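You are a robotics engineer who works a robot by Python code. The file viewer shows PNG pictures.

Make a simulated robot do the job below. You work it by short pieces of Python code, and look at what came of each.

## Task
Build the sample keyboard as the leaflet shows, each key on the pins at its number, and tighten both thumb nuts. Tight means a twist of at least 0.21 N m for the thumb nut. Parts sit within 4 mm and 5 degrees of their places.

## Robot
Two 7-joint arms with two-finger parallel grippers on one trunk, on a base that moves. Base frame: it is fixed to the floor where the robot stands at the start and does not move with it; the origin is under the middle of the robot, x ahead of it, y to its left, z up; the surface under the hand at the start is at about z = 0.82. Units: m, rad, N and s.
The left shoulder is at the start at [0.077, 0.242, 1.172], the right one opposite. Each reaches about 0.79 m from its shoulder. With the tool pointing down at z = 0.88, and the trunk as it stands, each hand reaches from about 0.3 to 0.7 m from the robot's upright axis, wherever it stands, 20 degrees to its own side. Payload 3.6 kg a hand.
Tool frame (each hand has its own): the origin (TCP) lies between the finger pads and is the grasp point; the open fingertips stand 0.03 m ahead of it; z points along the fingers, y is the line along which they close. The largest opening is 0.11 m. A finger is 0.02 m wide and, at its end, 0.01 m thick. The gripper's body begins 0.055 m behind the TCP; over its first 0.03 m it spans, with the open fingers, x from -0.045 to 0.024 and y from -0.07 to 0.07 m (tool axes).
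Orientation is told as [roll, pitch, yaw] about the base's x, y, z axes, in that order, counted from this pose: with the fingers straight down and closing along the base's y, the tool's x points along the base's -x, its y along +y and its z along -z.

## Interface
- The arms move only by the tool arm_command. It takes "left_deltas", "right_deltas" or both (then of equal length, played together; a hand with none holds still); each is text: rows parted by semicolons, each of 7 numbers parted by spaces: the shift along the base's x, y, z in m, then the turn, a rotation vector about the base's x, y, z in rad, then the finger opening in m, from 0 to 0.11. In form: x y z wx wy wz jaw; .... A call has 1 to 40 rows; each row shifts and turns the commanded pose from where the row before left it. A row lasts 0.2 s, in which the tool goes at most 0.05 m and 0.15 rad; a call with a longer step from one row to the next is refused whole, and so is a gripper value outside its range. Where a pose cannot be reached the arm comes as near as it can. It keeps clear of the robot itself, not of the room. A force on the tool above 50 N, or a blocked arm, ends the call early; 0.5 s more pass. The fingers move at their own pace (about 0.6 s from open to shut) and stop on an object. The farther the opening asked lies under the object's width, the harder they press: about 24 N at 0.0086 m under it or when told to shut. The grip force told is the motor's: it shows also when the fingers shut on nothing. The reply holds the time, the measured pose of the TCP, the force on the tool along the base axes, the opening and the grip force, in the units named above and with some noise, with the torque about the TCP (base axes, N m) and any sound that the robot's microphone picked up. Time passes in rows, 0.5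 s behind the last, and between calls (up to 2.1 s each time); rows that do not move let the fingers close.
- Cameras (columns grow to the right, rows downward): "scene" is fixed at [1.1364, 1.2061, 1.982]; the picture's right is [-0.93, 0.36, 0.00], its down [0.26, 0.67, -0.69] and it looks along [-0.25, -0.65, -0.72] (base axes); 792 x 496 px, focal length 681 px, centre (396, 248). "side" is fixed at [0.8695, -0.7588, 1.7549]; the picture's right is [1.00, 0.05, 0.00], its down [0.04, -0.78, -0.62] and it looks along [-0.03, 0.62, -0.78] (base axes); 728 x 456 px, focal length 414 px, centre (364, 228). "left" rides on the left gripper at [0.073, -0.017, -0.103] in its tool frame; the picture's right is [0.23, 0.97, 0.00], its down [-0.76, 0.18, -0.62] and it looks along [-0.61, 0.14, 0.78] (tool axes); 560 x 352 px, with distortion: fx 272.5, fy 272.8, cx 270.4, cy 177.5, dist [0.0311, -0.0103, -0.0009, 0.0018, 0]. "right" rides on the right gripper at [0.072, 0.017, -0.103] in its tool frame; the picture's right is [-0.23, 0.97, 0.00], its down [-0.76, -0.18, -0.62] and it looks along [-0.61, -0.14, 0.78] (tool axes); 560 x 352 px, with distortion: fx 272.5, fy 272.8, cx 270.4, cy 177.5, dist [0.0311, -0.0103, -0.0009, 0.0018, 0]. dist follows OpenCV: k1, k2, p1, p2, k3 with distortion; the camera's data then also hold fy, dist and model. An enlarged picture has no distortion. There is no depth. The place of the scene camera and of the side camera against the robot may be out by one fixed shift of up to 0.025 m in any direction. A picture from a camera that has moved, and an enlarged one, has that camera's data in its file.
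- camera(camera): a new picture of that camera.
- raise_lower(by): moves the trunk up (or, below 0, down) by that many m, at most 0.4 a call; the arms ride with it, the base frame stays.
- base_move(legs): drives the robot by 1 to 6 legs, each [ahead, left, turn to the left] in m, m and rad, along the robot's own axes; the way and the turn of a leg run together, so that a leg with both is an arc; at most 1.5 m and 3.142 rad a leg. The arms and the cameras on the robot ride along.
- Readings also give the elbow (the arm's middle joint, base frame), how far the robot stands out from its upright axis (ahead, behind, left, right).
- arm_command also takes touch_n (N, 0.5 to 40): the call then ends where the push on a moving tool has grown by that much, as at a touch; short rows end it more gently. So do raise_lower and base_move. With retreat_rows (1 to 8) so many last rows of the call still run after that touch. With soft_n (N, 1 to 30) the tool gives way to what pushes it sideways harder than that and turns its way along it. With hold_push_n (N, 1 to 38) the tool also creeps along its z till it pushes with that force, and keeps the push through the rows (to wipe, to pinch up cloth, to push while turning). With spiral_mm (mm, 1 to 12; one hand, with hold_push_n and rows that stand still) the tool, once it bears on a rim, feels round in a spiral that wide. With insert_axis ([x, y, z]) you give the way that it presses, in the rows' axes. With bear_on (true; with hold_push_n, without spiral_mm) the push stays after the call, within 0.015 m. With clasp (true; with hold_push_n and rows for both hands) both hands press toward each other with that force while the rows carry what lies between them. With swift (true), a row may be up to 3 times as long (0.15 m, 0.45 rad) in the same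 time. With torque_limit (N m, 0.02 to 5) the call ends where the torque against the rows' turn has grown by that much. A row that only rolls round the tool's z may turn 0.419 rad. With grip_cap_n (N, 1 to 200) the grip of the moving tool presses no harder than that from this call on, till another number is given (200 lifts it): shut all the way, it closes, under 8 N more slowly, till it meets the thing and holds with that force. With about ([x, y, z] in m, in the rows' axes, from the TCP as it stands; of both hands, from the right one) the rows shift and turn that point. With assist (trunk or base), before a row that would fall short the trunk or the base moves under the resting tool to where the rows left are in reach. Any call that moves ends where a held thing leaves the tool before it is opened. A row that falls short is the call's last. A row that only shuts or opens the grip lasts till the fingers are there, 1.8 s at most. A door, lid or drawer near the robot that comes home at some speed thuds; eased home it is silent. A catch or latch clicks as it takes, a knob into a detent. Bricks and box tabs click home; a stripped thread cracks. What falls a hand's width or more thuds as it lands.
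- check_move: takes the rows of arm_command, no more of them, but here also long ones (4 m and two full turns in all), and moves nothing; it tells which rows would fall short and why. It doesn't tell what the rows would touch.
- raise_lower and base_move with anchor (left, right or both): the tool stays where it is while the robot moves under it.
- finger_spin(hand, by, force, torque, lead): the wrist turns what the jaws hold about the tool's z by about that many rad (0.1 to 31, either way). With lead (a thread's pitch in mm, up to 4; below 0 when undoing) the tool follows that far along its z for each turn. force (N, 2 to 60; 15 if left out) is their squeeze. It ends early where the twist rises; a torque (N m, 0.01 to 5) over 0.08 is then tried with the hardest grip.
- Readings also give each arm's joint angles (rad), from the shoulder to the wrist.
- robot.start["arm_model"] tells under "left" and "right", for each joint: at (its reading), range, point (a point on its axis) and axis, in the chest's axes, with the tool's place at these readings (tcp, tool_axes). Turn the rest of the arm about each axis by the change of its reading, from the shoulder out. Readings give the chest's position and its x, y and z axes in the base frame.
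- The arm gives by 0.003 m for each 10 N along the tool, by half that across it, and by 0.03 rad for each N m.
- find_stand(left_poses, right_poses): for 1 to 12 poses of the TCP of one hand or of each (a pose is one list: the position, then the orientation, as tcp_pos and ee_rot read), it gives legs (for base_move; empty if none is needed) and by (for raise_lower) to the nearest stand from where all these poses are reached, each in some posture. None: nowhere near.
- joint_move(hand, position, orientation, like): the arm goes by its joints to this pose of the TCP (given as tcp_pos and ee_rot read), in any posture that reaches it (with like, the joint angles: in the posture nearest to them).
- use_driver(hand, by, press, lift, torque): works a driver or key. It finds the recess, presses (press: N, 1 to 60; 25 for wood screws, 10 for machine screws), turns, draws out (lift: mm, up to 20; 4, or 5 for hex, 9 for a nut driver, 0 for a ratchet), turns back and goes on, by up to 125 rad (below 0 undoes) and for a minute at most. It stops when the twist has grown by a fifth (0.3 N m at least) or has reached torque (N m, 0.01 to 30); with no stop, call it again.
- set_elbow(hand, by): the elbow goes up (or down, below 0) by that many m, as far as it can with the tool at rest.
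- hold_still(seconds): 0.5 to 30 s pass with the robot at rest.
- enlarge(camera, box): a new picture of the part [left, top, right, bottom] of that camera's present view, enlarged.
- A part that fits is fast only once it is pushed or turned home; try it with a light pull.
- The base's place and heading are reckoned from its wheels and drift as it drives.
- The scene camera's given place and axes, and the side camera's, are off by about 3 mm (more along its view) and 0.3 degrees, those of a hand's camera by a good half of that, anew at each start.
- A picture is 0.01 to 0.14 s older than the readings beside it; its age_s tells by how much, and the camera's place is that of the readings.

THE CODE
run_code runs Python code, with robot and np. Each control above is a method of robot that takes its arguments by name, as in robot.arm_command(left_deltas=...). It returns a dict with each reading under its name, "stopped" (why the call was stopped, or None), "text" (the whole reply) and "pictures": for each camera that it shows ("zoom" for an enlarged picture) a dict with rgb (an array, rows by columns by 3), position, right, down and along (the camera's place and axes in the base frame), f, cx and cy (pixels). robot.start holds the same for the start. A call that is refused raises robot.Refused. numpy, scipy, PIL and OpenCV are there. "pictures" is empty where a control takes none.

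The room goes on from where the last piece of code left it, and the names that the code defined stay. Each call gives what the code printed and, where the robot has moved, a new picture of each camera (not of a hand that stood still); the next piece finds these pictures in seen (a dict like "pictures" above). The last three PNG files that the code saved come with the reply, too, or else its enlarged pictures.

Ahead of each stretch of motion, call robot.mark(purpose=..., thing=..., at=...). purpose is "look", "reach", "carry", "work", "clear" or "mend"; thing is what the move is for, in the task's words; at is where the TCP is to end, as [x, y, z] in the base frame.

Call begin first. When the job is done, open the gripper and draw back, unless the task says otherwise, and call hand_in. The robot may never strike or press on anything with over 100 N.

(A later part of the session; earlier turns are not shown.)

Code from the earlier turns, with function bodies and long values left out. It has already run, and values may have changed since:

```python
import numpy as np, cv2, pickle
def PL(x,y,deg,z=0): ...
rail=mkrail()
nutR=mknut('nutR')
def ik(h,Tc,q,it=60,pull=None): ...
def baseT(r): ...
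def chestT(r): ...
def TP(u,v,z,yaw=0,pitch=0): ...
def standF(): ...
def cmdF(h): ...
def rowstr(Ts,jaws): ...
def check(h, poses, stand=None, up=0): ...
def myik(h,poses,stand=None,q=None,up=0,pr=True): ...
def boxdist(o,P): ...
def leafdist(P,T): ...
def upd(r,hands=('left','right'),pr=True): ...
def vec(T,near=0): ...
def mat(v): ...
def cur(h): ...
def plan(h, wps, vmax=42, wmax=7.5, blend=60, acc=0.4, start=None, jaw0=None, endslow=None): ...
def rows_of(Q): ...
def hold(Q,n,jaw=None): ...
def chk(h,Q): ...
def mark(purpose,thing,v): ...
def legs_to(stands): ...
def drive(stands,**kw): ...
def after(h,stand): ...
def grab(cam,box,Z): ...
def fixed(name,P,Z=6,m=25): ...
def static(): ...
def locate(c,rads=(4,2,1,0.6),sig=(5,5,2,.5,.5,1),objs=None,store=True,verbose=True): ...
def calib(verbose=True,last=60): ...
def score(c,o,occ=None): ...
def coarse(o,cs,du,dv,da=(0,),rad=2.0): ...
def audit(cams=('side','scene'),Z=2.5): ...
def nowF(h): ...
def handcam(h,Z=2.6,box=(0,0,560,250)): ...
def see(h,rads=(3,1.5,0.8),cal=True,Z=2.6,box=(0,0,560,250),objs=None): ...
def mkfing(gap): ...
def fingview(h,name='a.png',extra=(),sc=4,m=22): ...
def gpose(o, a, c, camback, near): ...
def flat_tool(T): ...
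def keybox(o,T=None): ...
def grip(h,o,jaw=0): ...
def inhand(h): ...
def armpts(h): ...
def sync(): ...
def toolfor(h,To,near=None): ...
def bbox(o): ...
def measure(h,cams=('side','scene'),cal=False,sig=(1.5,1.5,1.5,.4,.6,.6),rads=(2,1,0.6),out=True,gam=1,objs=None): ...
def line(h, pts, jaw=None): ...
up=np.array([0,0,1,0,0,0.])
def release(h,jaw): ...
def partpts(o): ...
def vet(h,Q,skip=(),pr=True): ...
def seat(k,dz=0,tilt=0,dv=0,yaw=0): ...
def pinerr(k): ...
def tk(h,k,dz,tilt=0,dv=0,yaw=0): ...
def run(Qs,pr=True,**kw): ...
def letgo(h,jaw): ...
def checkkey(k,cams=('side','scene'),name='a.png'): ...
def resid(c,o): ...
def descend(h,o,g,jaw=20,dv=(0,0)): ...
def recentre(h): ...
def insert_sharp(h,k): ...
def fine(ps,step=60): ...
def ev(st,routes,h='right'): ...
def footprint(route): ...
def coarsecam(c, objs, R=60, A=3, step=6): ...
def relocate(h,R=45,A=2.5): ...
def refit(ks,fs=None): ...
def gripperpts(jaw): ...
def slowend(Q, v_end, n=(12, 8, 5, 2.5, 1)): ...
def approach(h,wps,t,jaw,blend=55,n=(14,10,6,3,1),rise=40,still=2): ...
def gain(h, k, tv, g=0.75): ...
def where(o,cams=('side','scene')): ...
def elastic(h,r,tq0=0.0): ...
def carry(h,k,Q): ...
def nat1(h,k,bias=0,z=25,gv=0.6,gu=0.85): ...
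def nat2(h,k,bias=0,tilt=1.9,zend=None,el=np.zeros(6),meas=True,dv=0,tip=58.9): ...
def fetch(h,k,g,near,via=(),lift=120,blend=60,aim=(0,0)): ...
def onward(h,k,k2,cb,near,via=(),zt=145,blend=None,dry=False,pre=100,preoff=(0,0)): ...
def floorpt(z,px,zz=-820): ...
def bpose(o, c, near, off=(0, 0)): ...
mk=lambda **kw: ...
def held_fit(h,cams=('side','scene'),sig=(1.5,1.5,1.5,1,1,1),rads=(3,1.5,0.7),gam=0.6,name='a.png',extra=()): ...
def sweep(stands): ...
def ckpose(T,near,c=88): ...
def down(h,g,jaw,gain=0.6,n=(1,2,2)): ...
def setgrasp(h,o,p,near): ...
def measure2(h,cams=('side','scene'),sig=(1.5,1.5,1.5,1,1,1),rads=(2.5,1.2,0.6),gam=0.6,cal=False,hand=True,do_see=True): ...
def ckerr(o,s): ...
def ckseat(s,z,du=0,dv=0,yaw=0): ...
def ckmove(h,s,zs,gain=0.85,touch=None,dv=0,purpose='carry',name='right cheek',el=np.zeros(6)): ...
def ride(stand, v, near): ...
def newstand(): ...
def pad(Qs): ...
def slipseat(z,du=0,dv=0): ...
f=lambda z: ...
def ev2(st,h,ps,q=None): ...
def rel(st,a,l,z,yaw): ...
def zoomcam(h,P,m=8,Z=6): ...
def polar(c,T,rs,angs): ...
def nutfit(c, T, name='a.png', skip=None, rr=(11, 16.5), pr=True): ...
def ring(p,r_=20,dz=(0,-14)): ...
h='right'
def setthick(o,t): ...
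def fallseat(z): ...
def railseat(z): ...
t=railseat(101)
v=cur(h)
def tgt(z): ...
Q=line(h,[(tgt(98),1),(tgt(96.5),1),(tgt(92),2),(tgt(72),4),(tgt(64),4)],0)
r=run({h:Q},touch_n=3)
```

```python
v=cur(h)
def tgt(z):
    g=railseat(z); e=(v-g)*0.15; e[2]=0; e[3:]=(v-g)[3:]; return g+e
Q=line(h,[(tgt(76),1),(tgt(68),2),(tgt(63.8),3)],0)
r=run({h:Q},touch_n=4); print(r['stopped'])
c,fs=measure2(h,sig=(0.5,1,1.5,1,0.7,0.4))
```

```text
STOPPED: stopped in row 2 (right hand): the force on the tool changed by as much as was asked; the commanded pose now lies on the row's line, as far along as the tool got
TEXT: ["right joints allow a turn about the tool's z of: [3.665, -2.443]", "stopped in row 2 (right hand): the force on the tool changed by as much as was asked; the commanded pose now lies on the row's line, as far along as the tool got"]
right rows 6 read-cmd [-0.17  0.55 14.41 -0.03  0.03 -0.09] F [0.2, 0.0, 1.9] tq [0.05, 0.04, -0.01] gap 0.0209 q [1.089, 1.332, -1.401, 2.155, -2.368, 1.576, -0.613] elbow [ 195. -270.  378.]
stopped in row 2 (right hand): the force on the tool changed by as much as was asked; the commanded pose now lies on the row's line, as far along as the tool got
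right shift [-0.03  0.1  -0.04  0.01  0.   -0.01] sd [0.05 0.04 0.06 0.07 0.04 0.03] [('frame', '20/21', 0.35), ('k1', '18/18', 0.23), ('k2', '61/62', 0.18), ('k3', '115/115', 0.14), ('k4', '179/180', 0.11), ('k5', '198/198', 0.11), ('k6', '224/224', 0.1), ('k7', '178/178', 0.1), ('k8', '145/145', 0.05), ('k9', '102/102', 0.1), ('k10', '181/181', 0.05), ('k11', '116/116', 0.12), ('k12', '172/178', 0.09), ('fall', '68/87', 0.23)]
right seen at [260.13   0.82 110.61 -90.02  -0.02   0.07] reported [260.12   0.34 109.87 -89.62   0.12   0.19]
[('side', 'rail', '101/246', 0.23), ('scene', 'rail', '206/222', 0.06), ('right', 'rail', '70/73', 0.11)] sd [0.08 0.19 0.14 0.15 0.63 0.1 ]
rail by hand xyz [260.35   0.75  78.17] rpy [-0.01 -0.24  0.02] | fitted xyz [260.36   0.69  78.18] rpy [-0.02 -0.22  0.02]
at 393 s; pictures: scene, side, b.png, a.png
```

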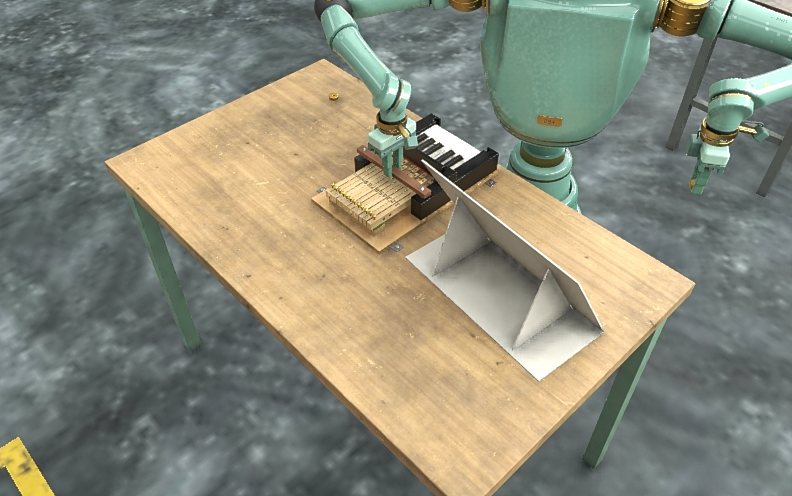

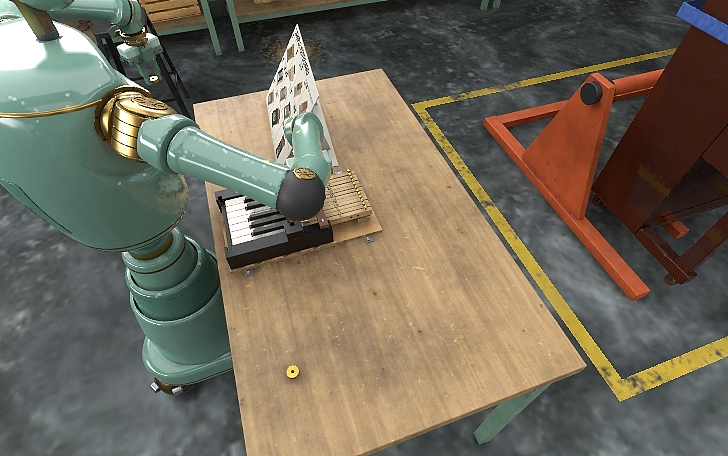

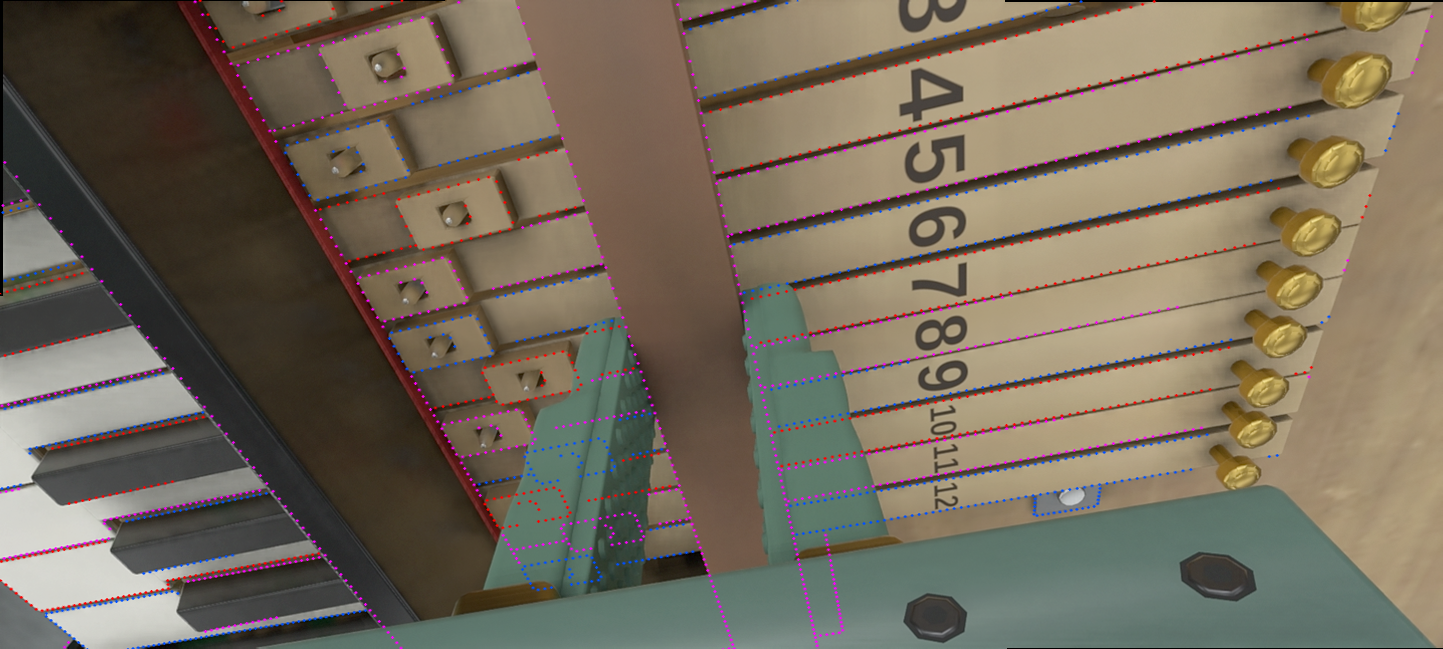

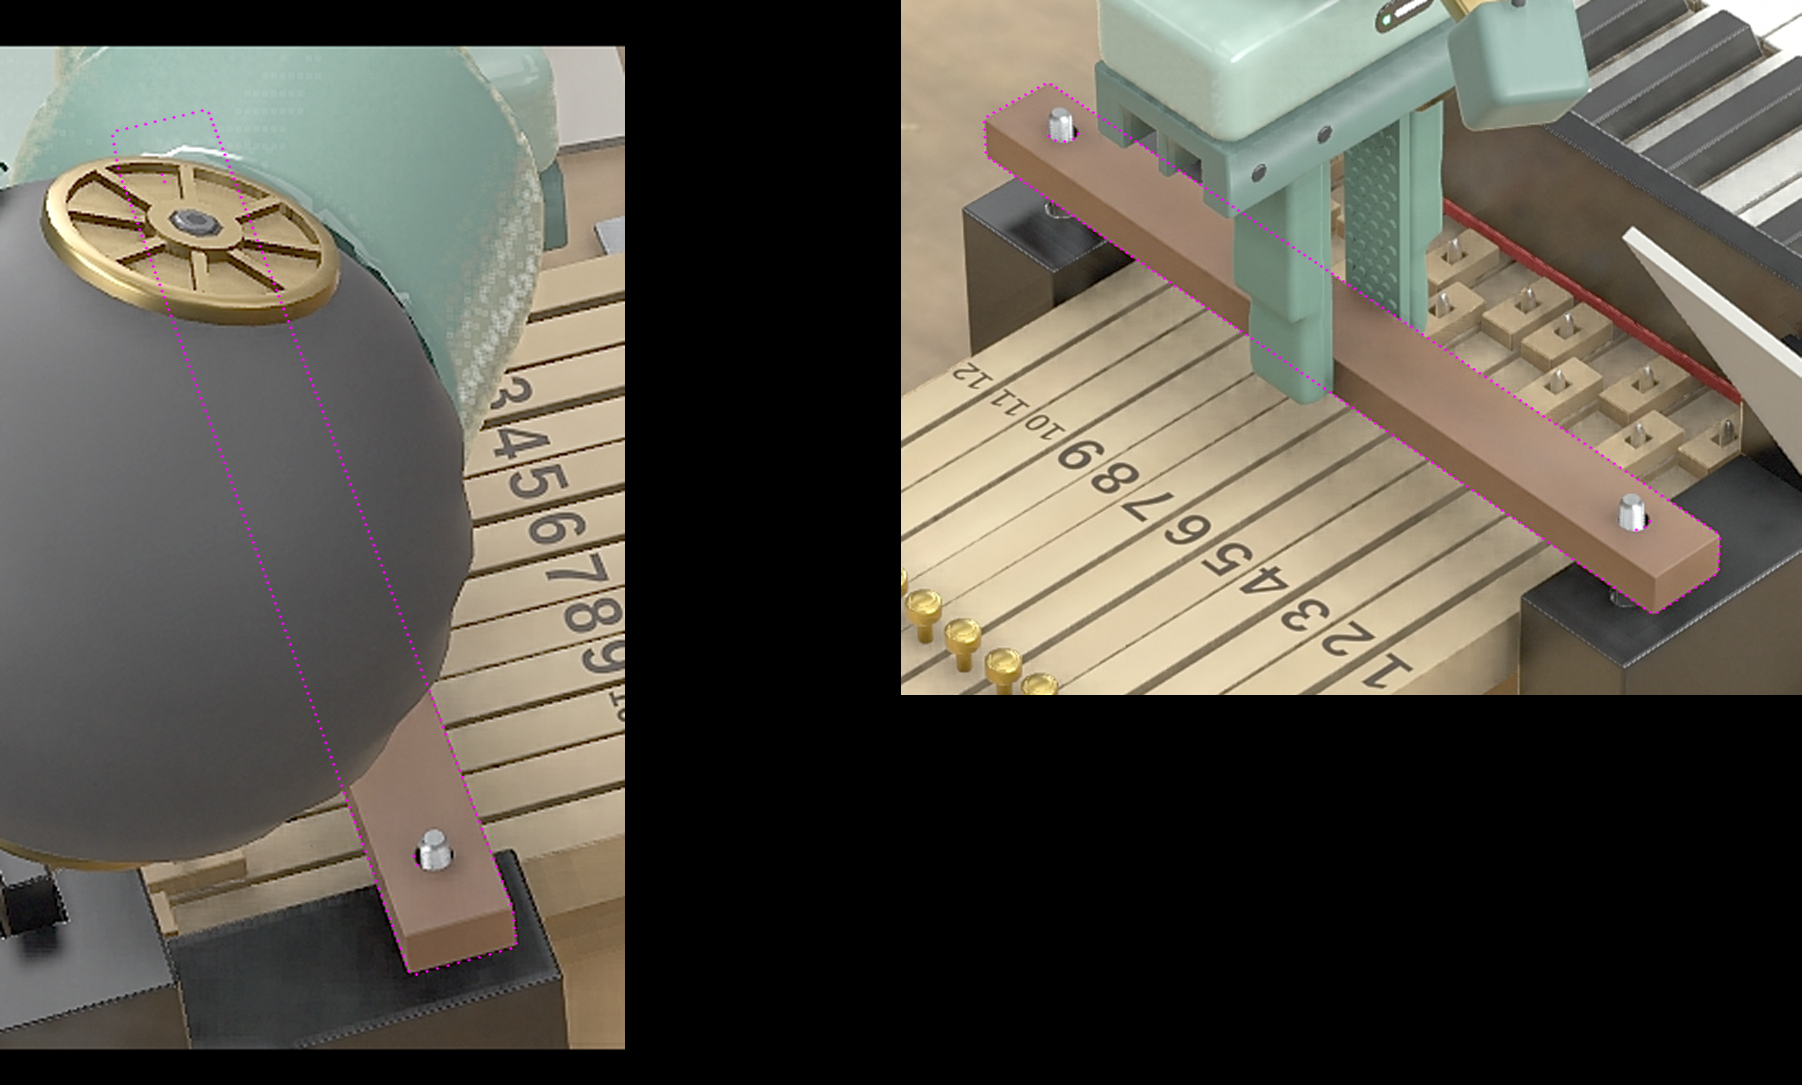

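```python
v=cur(h); g=railseat(79.0); g[3:]=v[3:]
print(g-v)
r=run({h:hold(line(h,[(g,1)],0),2)})
c,fs=measure2(h,sig=(0.3,0.3,0.3,0.5,0.3,0.2))
```

```text
[ 0.2697 -0.7038  0.8189  0.      0.      0.    ]
TEXT: ["right joints allow a turn about the tool's z of: [3.665, -2.443]"]
right rows 3 read-cmd [ 0.64  0.75 -0.88 -0.02 -0.01  0.08] F [-0.22, -0.25, -0.48] tq [0.03, -0.03, -0.03] gap 0.0209 q [1.087, 1.335, -1.401, 2.155, -2.365, 1.574, -0.616] elbow [ 197. -274.  379.]
right shift [ 0.21 -0.22 -0.79  0.01  0.    0.05] sd [0.05 0.04 0.06 0.07 0.04 0.03] [('frame', '20/21', 0.43), ('k1', '14/14', 0.24), ('k2', '60/60', 0.2), ('k3', '112/112', 0.16), ('k4', '176/177', 0.1), ('k5', '196/196', 0.11), ('k6', '224/224', 0.08), ('k7', '181/181', 0.1), ('k8', '144/144', 0.05), ('k9', '104/104', 0.11), ('k10', '179/179', 0.05), ('k11', '115/115', 0.11), ('k12', '171/175', 0.09), ('fall', '73/87', 0.21)]
right seen at [260.61  -0.12 110.64 -90.01  -0.02   0.15] reported [261.03   0.39 109.81 -89.64   0.11   0.27]
[('side', 'rail', '96/246', 0.21), ('scene', 'rail', '204/219', 0.07), ('right', 'rail', '68/72', 0.12)] sd [0.08 0.18 0.13 0.15 0.29 0.09]
rail by hand xyz [260.79  -0.25  78.21] rpy [-0.03 -0.14  0.02] | fitted xyz [260.8   -0.08  78.11] rpy [ 0.   -0.16  0.01]
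at 394 s; pictures: scene, side, b.png, a.png
```

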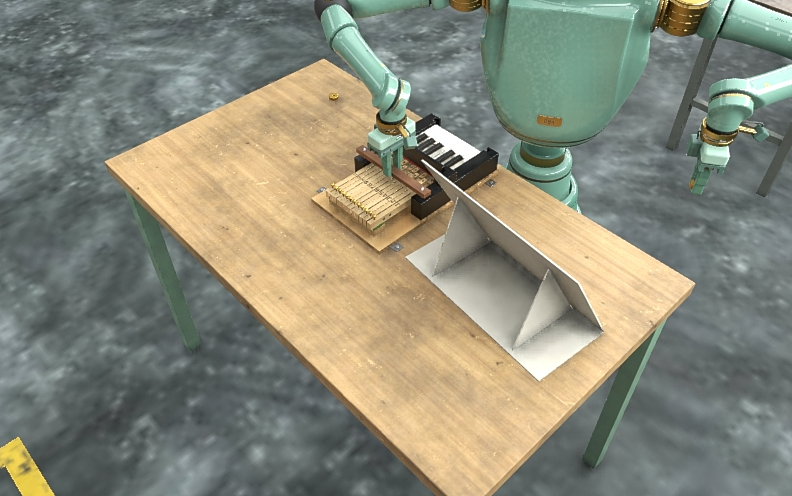

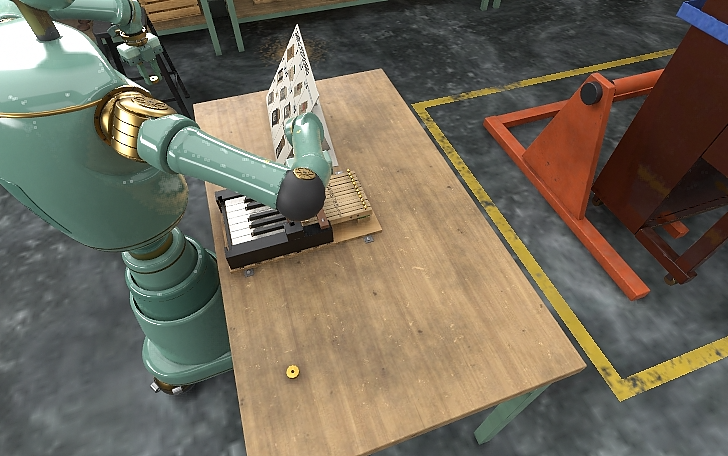

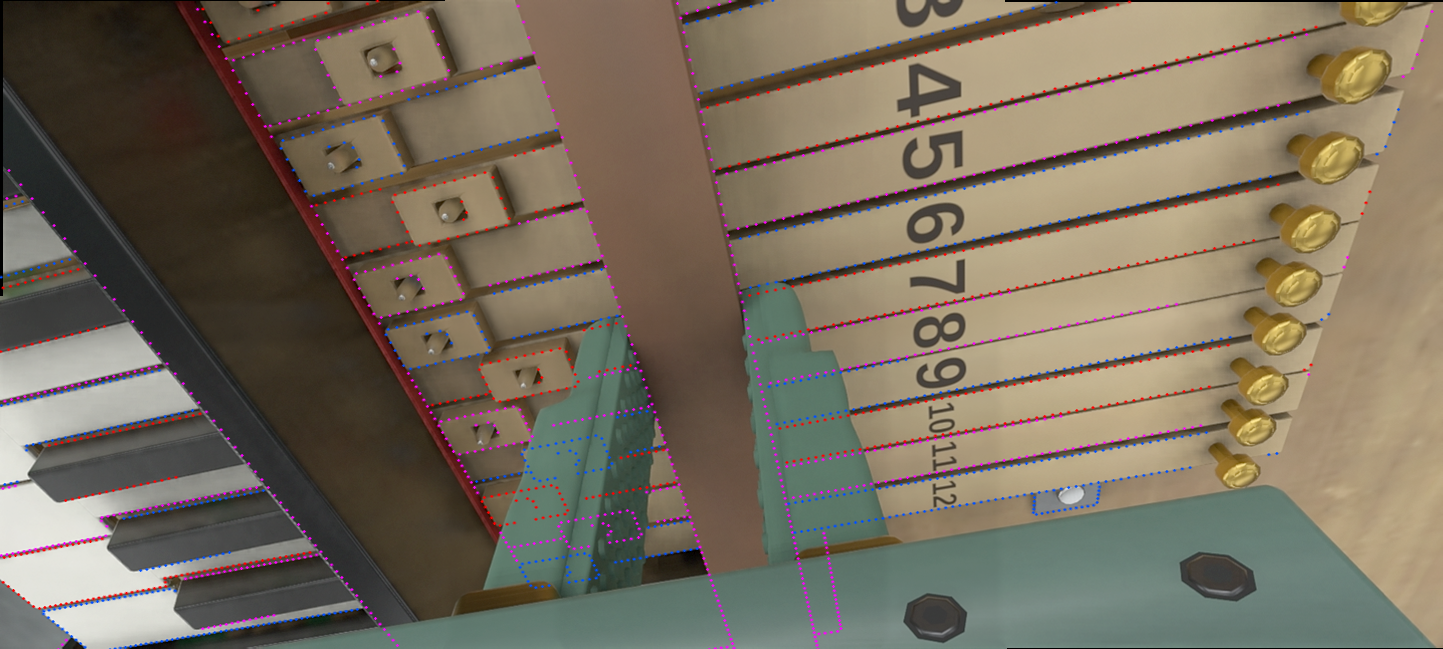

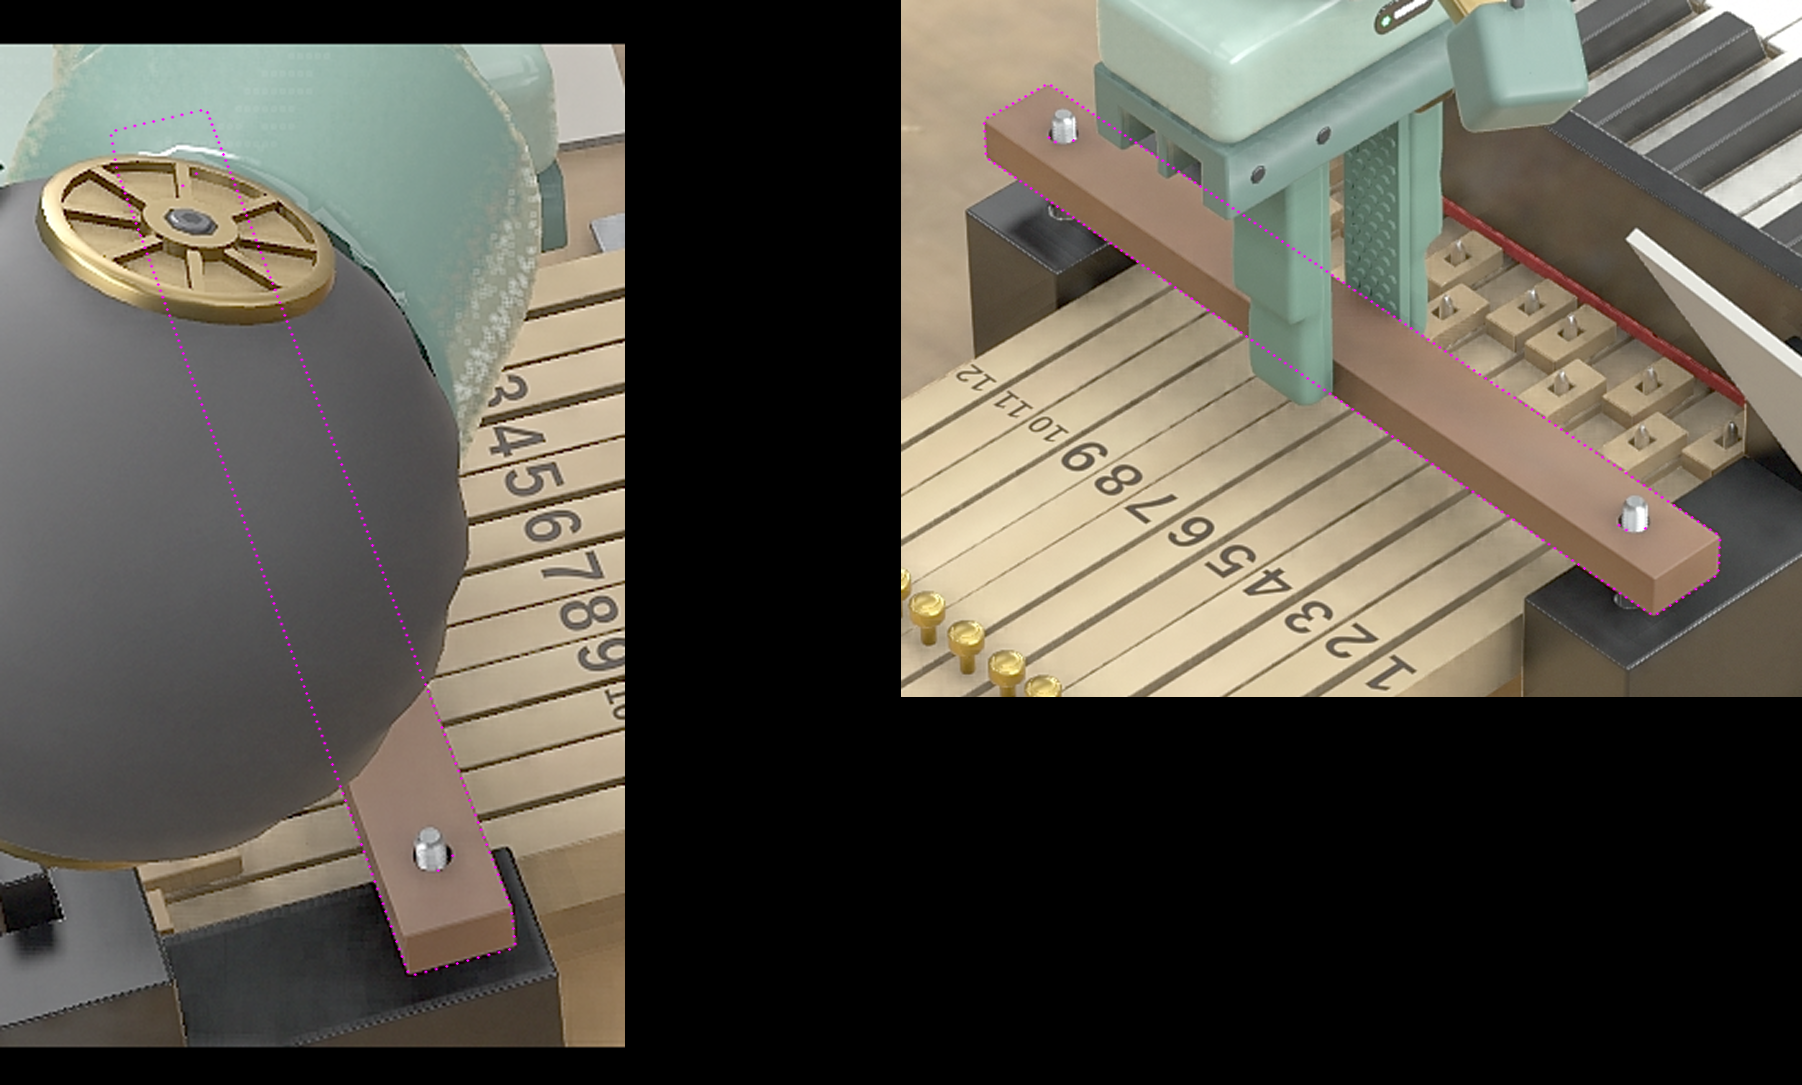

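```python
v=cur(h); z0=rail.T[2,3]
def tgt(z): return v+[-0.1,0,z-z0,0,0,0]
Q=line(h,[(tgt(76),1),(tgt(68),2),(tgt(63.8),3)],0)
r=run({h:Q},touch_n=4); print(r['stopped'])
c,fs=measure2(h,sig=(0.5,0.5,1,0.7,0.5,0.3))
```

```text
TEXT: ["right joints allow a turn about the tool's z of: [3.665, -2.443]"]
right rows 6 read-cmd [-0.59 -1.67  3.31 -0.02 -0.01 -0.04] F [-1.6, 0.1, 0.4] tq [0.02, 0.06, -0.01] gap 0.0209 q [1.063, 1.323, -1.41, 2.133, -2.377, 1.541, -0.604] elbow [ 195. -269.  377.]
None
right shift [0.5  0.05 2.23 0.02 0.05 0.04] sd [0.06 0.05 0.07 0.08 0.05 0.04] [('frame', '1/1', 0.1), ('k1', '19/19', 0.26), ('k2', '62/63', 0.18), ('k3', '108/108', 0.1), ('k4', '168/168', 0.09), ('k5', '184/184', 0.1), ('k6', '202/202', 0.09), ('k7', '171/171', 0.09), ('k8', '126/126', 0.04), ('k9', '98/98', 0.11), ('k10', '161/161', 0.05), ('k11', '96/96', 0.13), ('k12', '75/82', 0.09), ('fall', '56/72', 0.27)]
right seen at [261.04  -0.09  98.56 -90.01  -0.02   0.13] reported [260.32  -1.26  98.81 -89.66   0.1    0.23]
[('side', 'rail', '73/210', 0.23), ('scene', 'rail', '129/159', 0.07), ('right', 'rail', '52/71', 0.07)] sd [0.09 0.17 0.15 0.16 0.48 0.11]
rail by hand xyz [261.23  -0.05  66.03] rpy [ 0.   -0.17  0.01] | fitted xyz [261.15   0.11  65.96] rpy [-0.07 -0.22  0.06]
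at 396 s; pictures: scene, right, side, b.png, a.png
```

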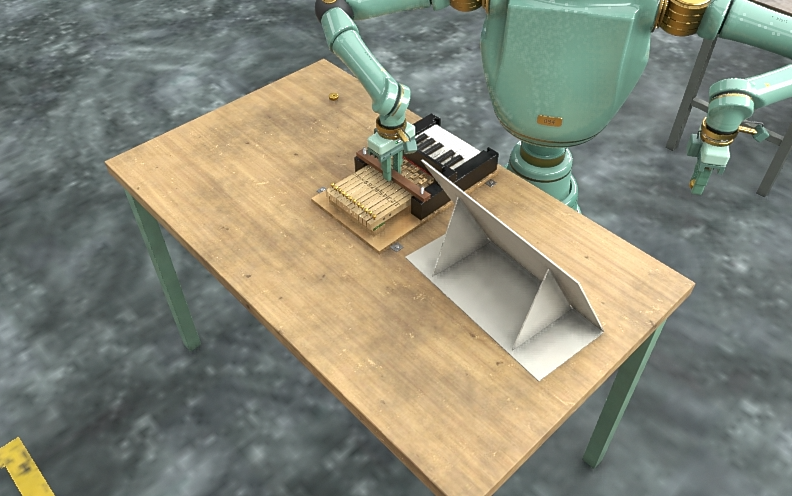

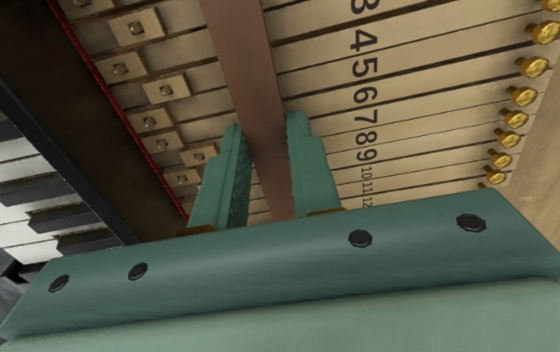

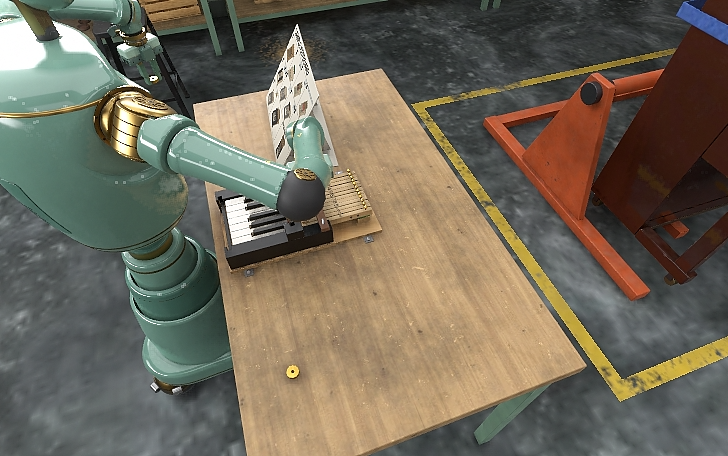

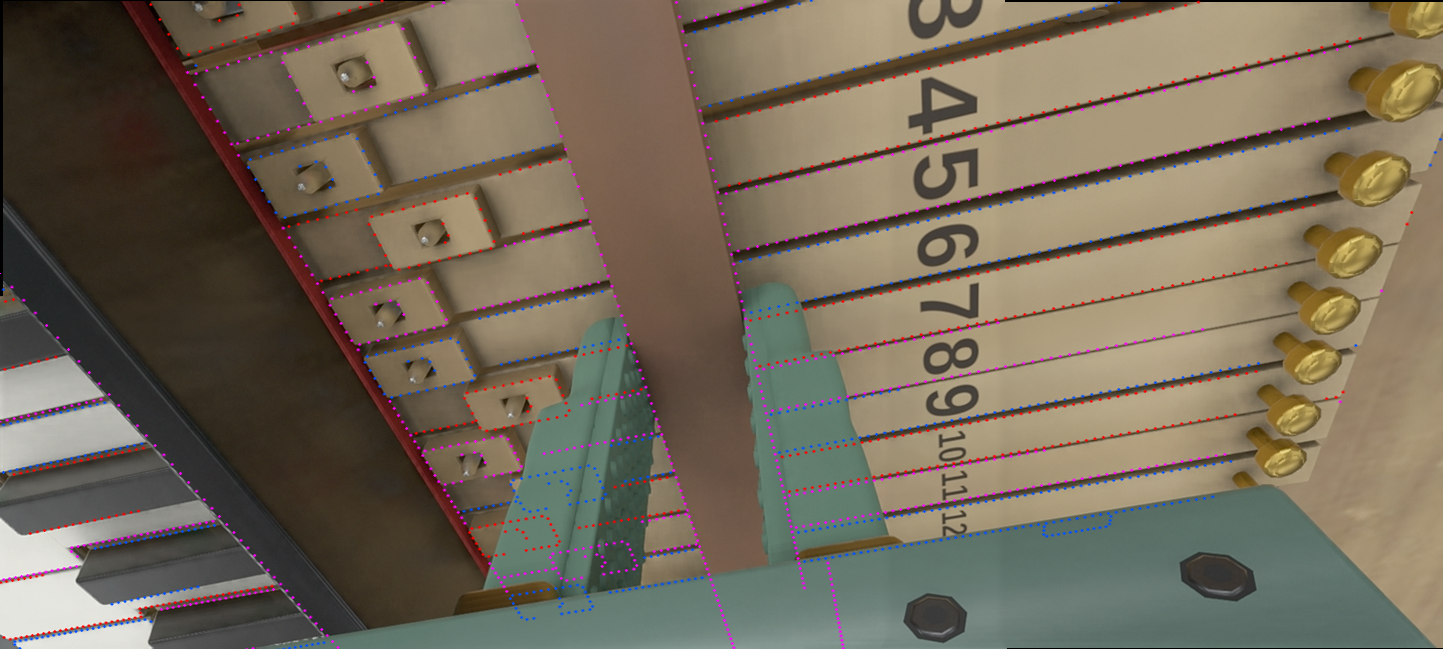

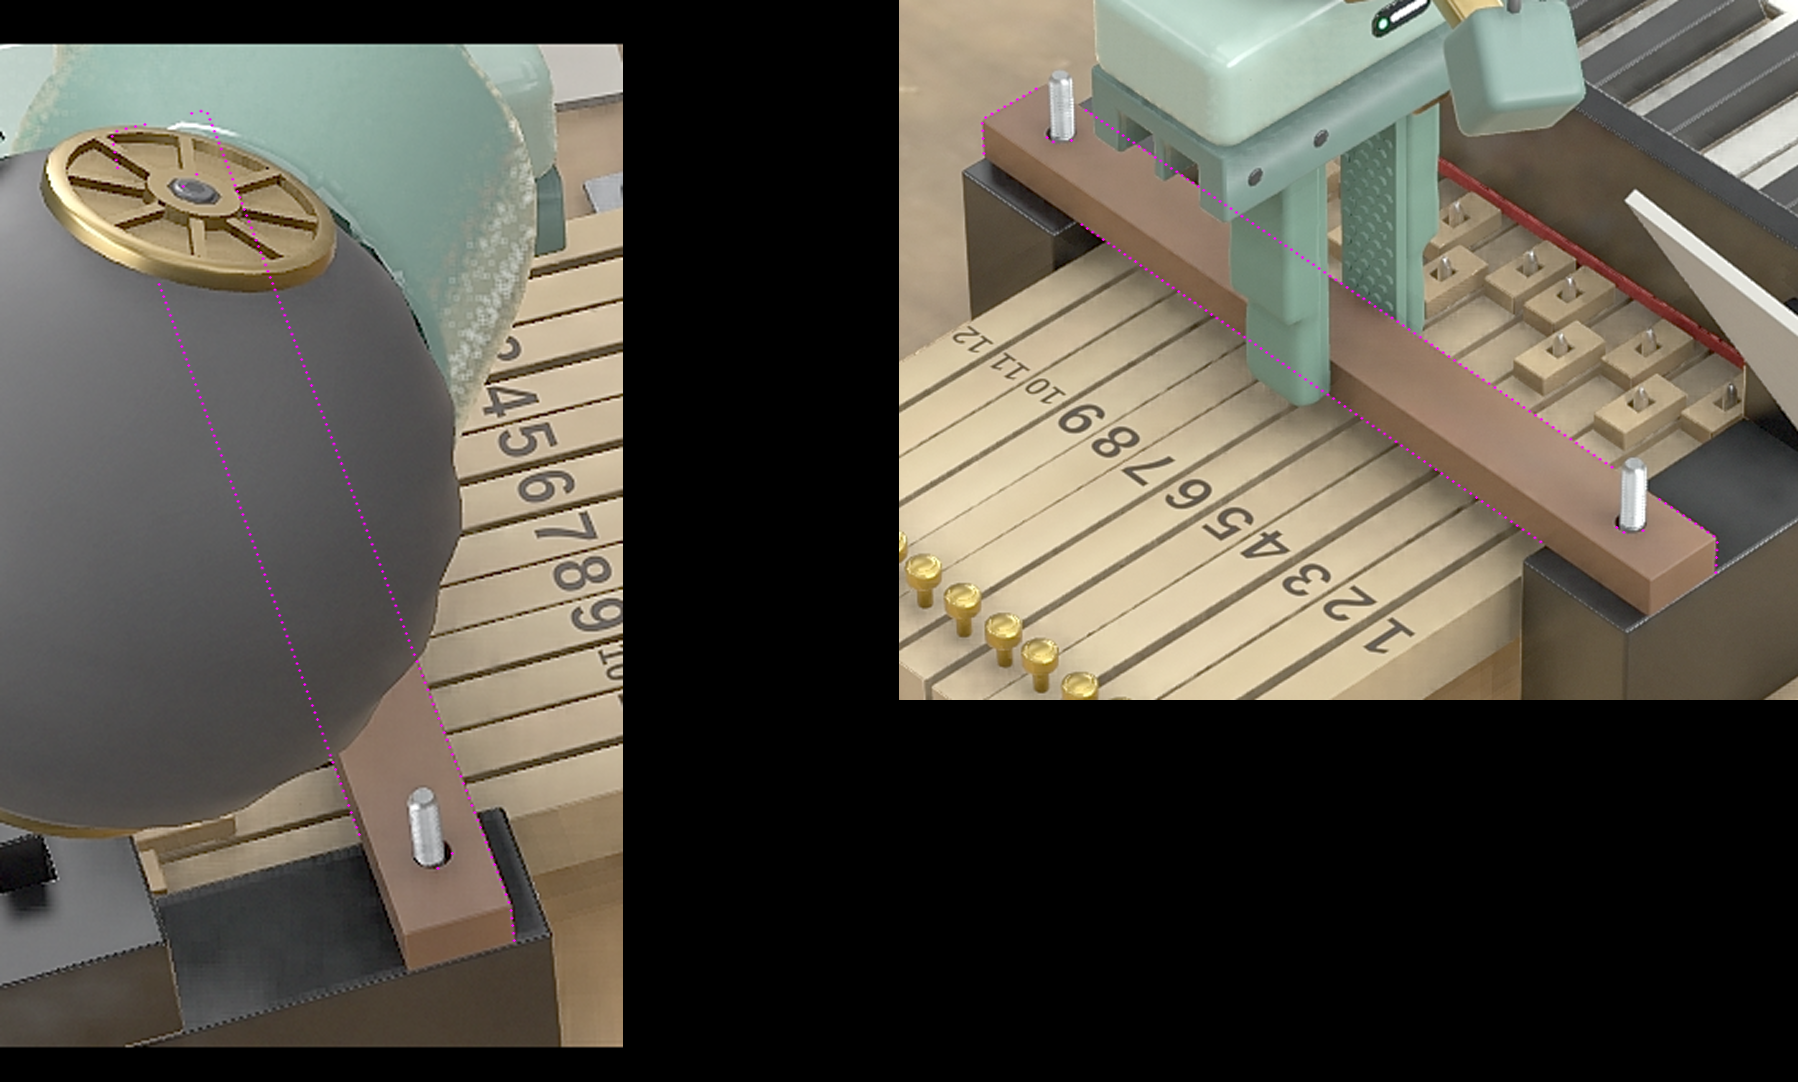

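```python
for A3 in [(-230,-20,0),(-225,-60,-5),(-225,-100,-5),(-225,-140,0)]:
    print('---',A3)
    R=ev2(A3,'right',[np.r_[rel(A3,330,-380,165,-30)],np.r_[93,-430,80,-20],np.r_[93,-430,33,-20],np.r_[93,-430,120,-20],np.r_[260,-102,160,0],np.r_[260,-102,125,0]])
    R=ev2(A3,'right',[np.r_[260,-102,125,0],np.r_[260,-102,125,-280]],q=R[-1][0]); print('   elbow',np.round(R[-1][1][len(R[-1][1])//3]))
    R=ev2(A3,'left',[np.r_[rel(A3,350,330,200,-90)],np.r_[160,110,175,0],np.r_[260,102,160,20],np.r_[260,102,125,20]])
    ld=[]
    for yaw in range(90,-271,-30):
        RR=myik('left',[mat(np.r_[260.5,102,111,yaw,0,0,0])],A3,q=R[-1][0],pr=False); ld.append((yaw,round(leafdist(RR[0][1],mat(np.r_[260.5,102,111,yaw,0,0,0]))),round(RR[0][0][6],1)))
    print(ld)
```

```text
--- (-230, -20, 0)
right (-230, -20, 0) leaf [533. 543. 554. 550. 554. 558. 507. 456. 406. 355. 305. 255. 205. 203.] min 203 j4 1.49-2.23 j7 -2.55 -2.36 every row is in reach
right (-230, -20, 0) leaf [203. 204. 213. 203. 192. 195. 211. 207. 202. 206. 216. 232. 238.] min 192 j4 1.49-1.50 j7 -2.49 2.30 every row is in reach
   elbow [ -94. -297.  405.]
left (-230, -20, 0) leaf [128. 114.  98.  89. 100.  70.  39.  26.] min 26 j4 1.56-2.24 j7 -0.09 1.99 every row is in reach
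[(90, 39, np.float64(3.0)), (60, 42, np.float64(2.6)), (30, 27, np.float64(2.1)), (0, 9, np.float64(1.6)), (-30, 4, np.float64(1.1)), (-60, 17, np.float64(0.6)), (-90, 17, np.float64(0.0)), (-120, -4, np.float64(-0.5)), (-150, 17, np.float64(-1.0)), (-180, 9, np.float64(3.0)), (-210, 4, np.float64(3.0)), (-240, 17, np.float64(3.0)), (-270, 39, np.float64(3.0))]
--- (-225, -60, -5)
right (-225, -60, -5) leaf [607. 580. 554. 550. 554. 558. 507. 456. 406. 355. 305. 255. 205. 203.] min 203 j4 1.31-2.23 j7 -2.53 -2.36 every row is in reach
right (-225, -60, -5) leaf [203. 204. 213. 203. 192. 195. 211. 207. 202. 206. 216. 232. 238.] min 192 j4 1.31-1.31 j7 -2.52 2.29 every row is in reach
   elbow [-105. -327.  406.]
left (-225, -60, -5) leaf [ 94.  88.  84.  88. 100.  70.  39.  26.] min 26 j4 1.73-2.25 j7 -0.09 1.99 every row is in reach
[(90, 39, np.float64(3.0)), (60, 42, np.float64(2.6)), (30, 27, np.float64(2.1)), (0, 9, np.float64(1.6)), (-30, 4, np.float64(1.1)), (-60, 17, np.float64(0.6)), (-90, 17, np.float64(0.0)), (-120, -4, np.float64(-0.5)), (-150, 17, np.float64(-1.0)), (-180, 9, np.float64(3.0)), (-210, 4, np.float64(3.0)), (-240, 17, np.float64(3.0)), (-270, 39, np.float64(3.0))]
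--- (-225, -100, -5)
right (-225, -100, -5) leaf [645. 599. 554. 550. 554. 558. 507. 456. 406. 355. 305. 255. 205. 203.] min 203 j4 1.20-2.23 j7 -2.52 -2.26 every row is in reach
right (-225, -100, -5) leaf [203. 204. 213. 203. 192. 195. 211. 207. 202. 206. 216. 232. 238.] min 192 j4 1.20-1.20 j7 -2.51 2.30 every row is in reach
   elbow [-104. -356.  406.]
left (-225, -100, -5) leaf [ 91.  88.  88.  92. 100.  70.  39.  26.] min 26 j4 1.75-2.25 j7 -0.09 1.91 every row is in reach
[(90, 39, np.float64(3.0)), (60, 42, np.float64(2.5)), (30, 27, np.float64(2.0)), (0, 9, np.float64(1.5)), (-30, 4, np.float64(1.0)), (-60, 17, np.float64(0.5)), (-90, 17, np.float64(-0.0)), (-120, -4, np.float64(-0.6)), (-150, 17, np.float64(-1.1)), (-180, 9, np.float64(3.0)), (-210, 4, np.float64(3.0)), (-240, 17, np.float64(3.0)), (-270, 39, np.float64(3.0))]
--- (-225, -140, 0)
right (-225, -140, 0) leaf [647. 616. 585. 554. 550. 554. 558. 507. 456. 406. 355. 305. 255. 205. 203.] min 203 j4 1.20-2.32 j7 -2.45 -2.09 every row is in reach
right (-225, -140, 0) leaf [203. 204. 213. 203. 192. 195. 211. 207. 202. 206. 216. 232. 238.] min 192 j4 1.20-1.20 j7 -2.44 2.38 every row is in reach
   elbow [ -82. -385.  405.]
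left (-225, -140, 0) leaf [114. 106. 101.  98. 100.  70.  39.  26.] min 26 j4 1.66-2.24 j7 -0.09 1.78 every row is in reach
[(90, 39, np.float64(2.9)), (60, 42, np.float64(2.4)), (30, 27, np.float64(1.9)), (0, 9, np.float64(1.4)), (-30, 4, np.float64(0.9)), (-60, 17, np.float64(0.3)), (-90, 17, np.float64(-0.2)), (-120, -4, np.float64(-0.7)), (-150, 17, np.float64(-1.2)), (-180, 9, np.float64(3.0)), (-210, 4, np.float64(3.0)), (-240, 17, np.float64(3.0)), (-270, 39, np.float64(2.9))]
at 396 s; pictures: scene, side
```

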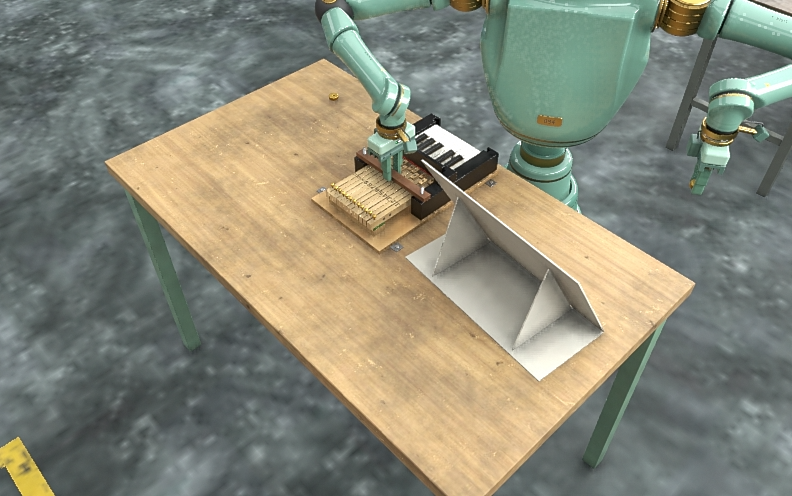

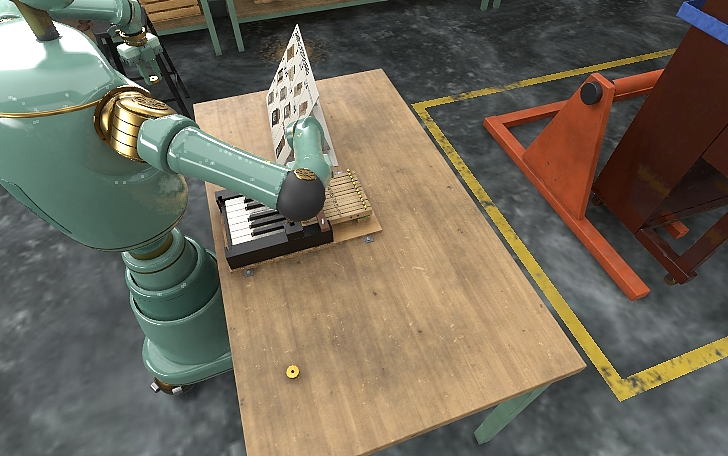

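```python
A3=(-230,-20,0)
pk=ride(A3,np.r_[100,-400,165,-20,0,0],10); print(pk)
mark('clear','stop rail',pk)
letgo(h,34)
rail.T=PL(261.1,0.1,0.03,65.8)
v=cur(h)
Q=plan(h,[(np.r_[v[:2],150,v[3],0,0],38),(pk,42)],blend=22)
vet(h,Q); print(len(Q))
```

```text
[266.4518 -33.8878 165.      12.9395   0.       0.    ]
TEXT: ["right joints allow a turn about the tool's z of: [3.665, -2.443]"]
arm-leaf 92 94 98 107 114 123 129 127 125 125 125 125 127 130 133 138 141 142
grip-obj 6rail 7rail 29rail 44rail 45rail 45rail 46rail 48rail 49rail 50rail 51rail 52rail 53rail 54rail 54frame 52frame 51frame 51frame
every row is in reach j7 [-0.6  -2.54] j4 [2.14 2.23]
18
at 396 s; pictures: scene, right, side
```

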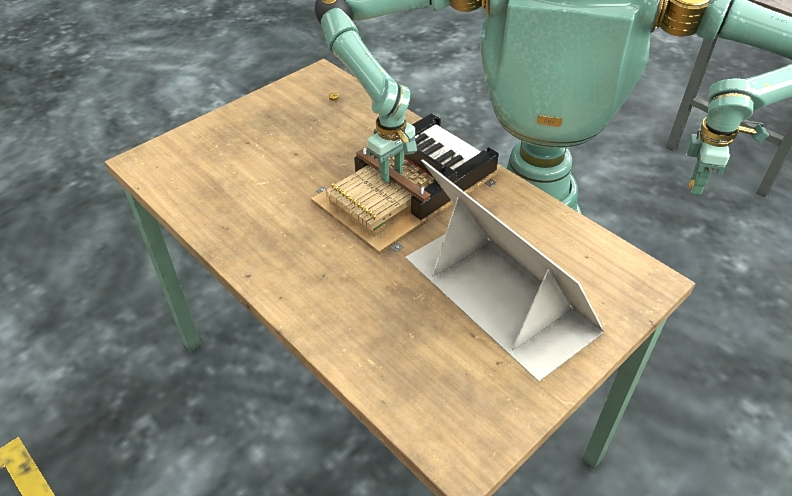

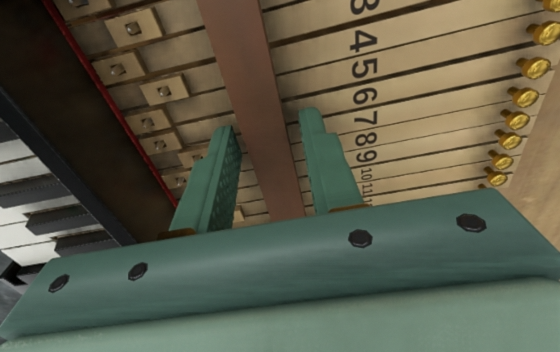

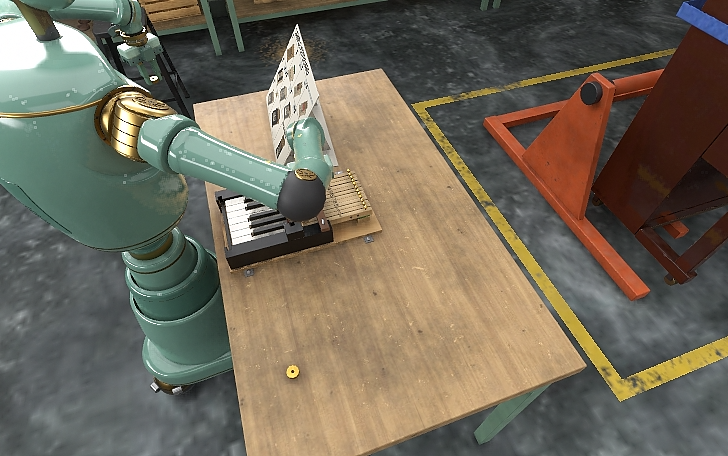

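```python
pk=np.r_[v[0]+2,v[1]-12,172,v[3]+15,0,0]
mark('clear','stop rail',pk)
Q=plan(h,[(np.r_[v[:2],135,v[3],0,0],38),(pk,42)],blend=20)
vet(h,Q)
r=run({h:Q})
sweep([A3])
print(where(nutR)[0].name)
```

```text
arm-leaf 92 93 99 113 122 125
grip-obj 6rail 7rail 28rail 47fall 53fall 55fall
every row is in reach j7 [-0.6  -0.97] j4 [2.14 2.24]
TEXT: ["right joints allow a turn about the tool's z of: [4.014, -1.92]"]
right rows 5 read-cmd [-0.3   0.41  1.53  0.08  0.24 -0.12] F [-0.6, 1.3, -0.9] tq [-0.02, 0.01, -0.01] gap 0.042 q [1.204, 1.431, -1.337, 2.234, -2.285, 1.717, -0.981] elbow [ 181. -293.  404.]
leg [-0.05 -0.12 -0.57] leaf L,R [136. 126.] parts L,R [125.  47.] table edge 185.0 leg 570.0 u -230.0 -213.0 v -20.0 107.0 hands [array([110., 304., 199.]), array([ 109., -381.,  171.])]
nutR [(44, 44, 0.2), (44, 44, 0.24)]
side
at 398 s; pictures: scene, right, side, 2141_zoom.png, 2142_zoom.png
```

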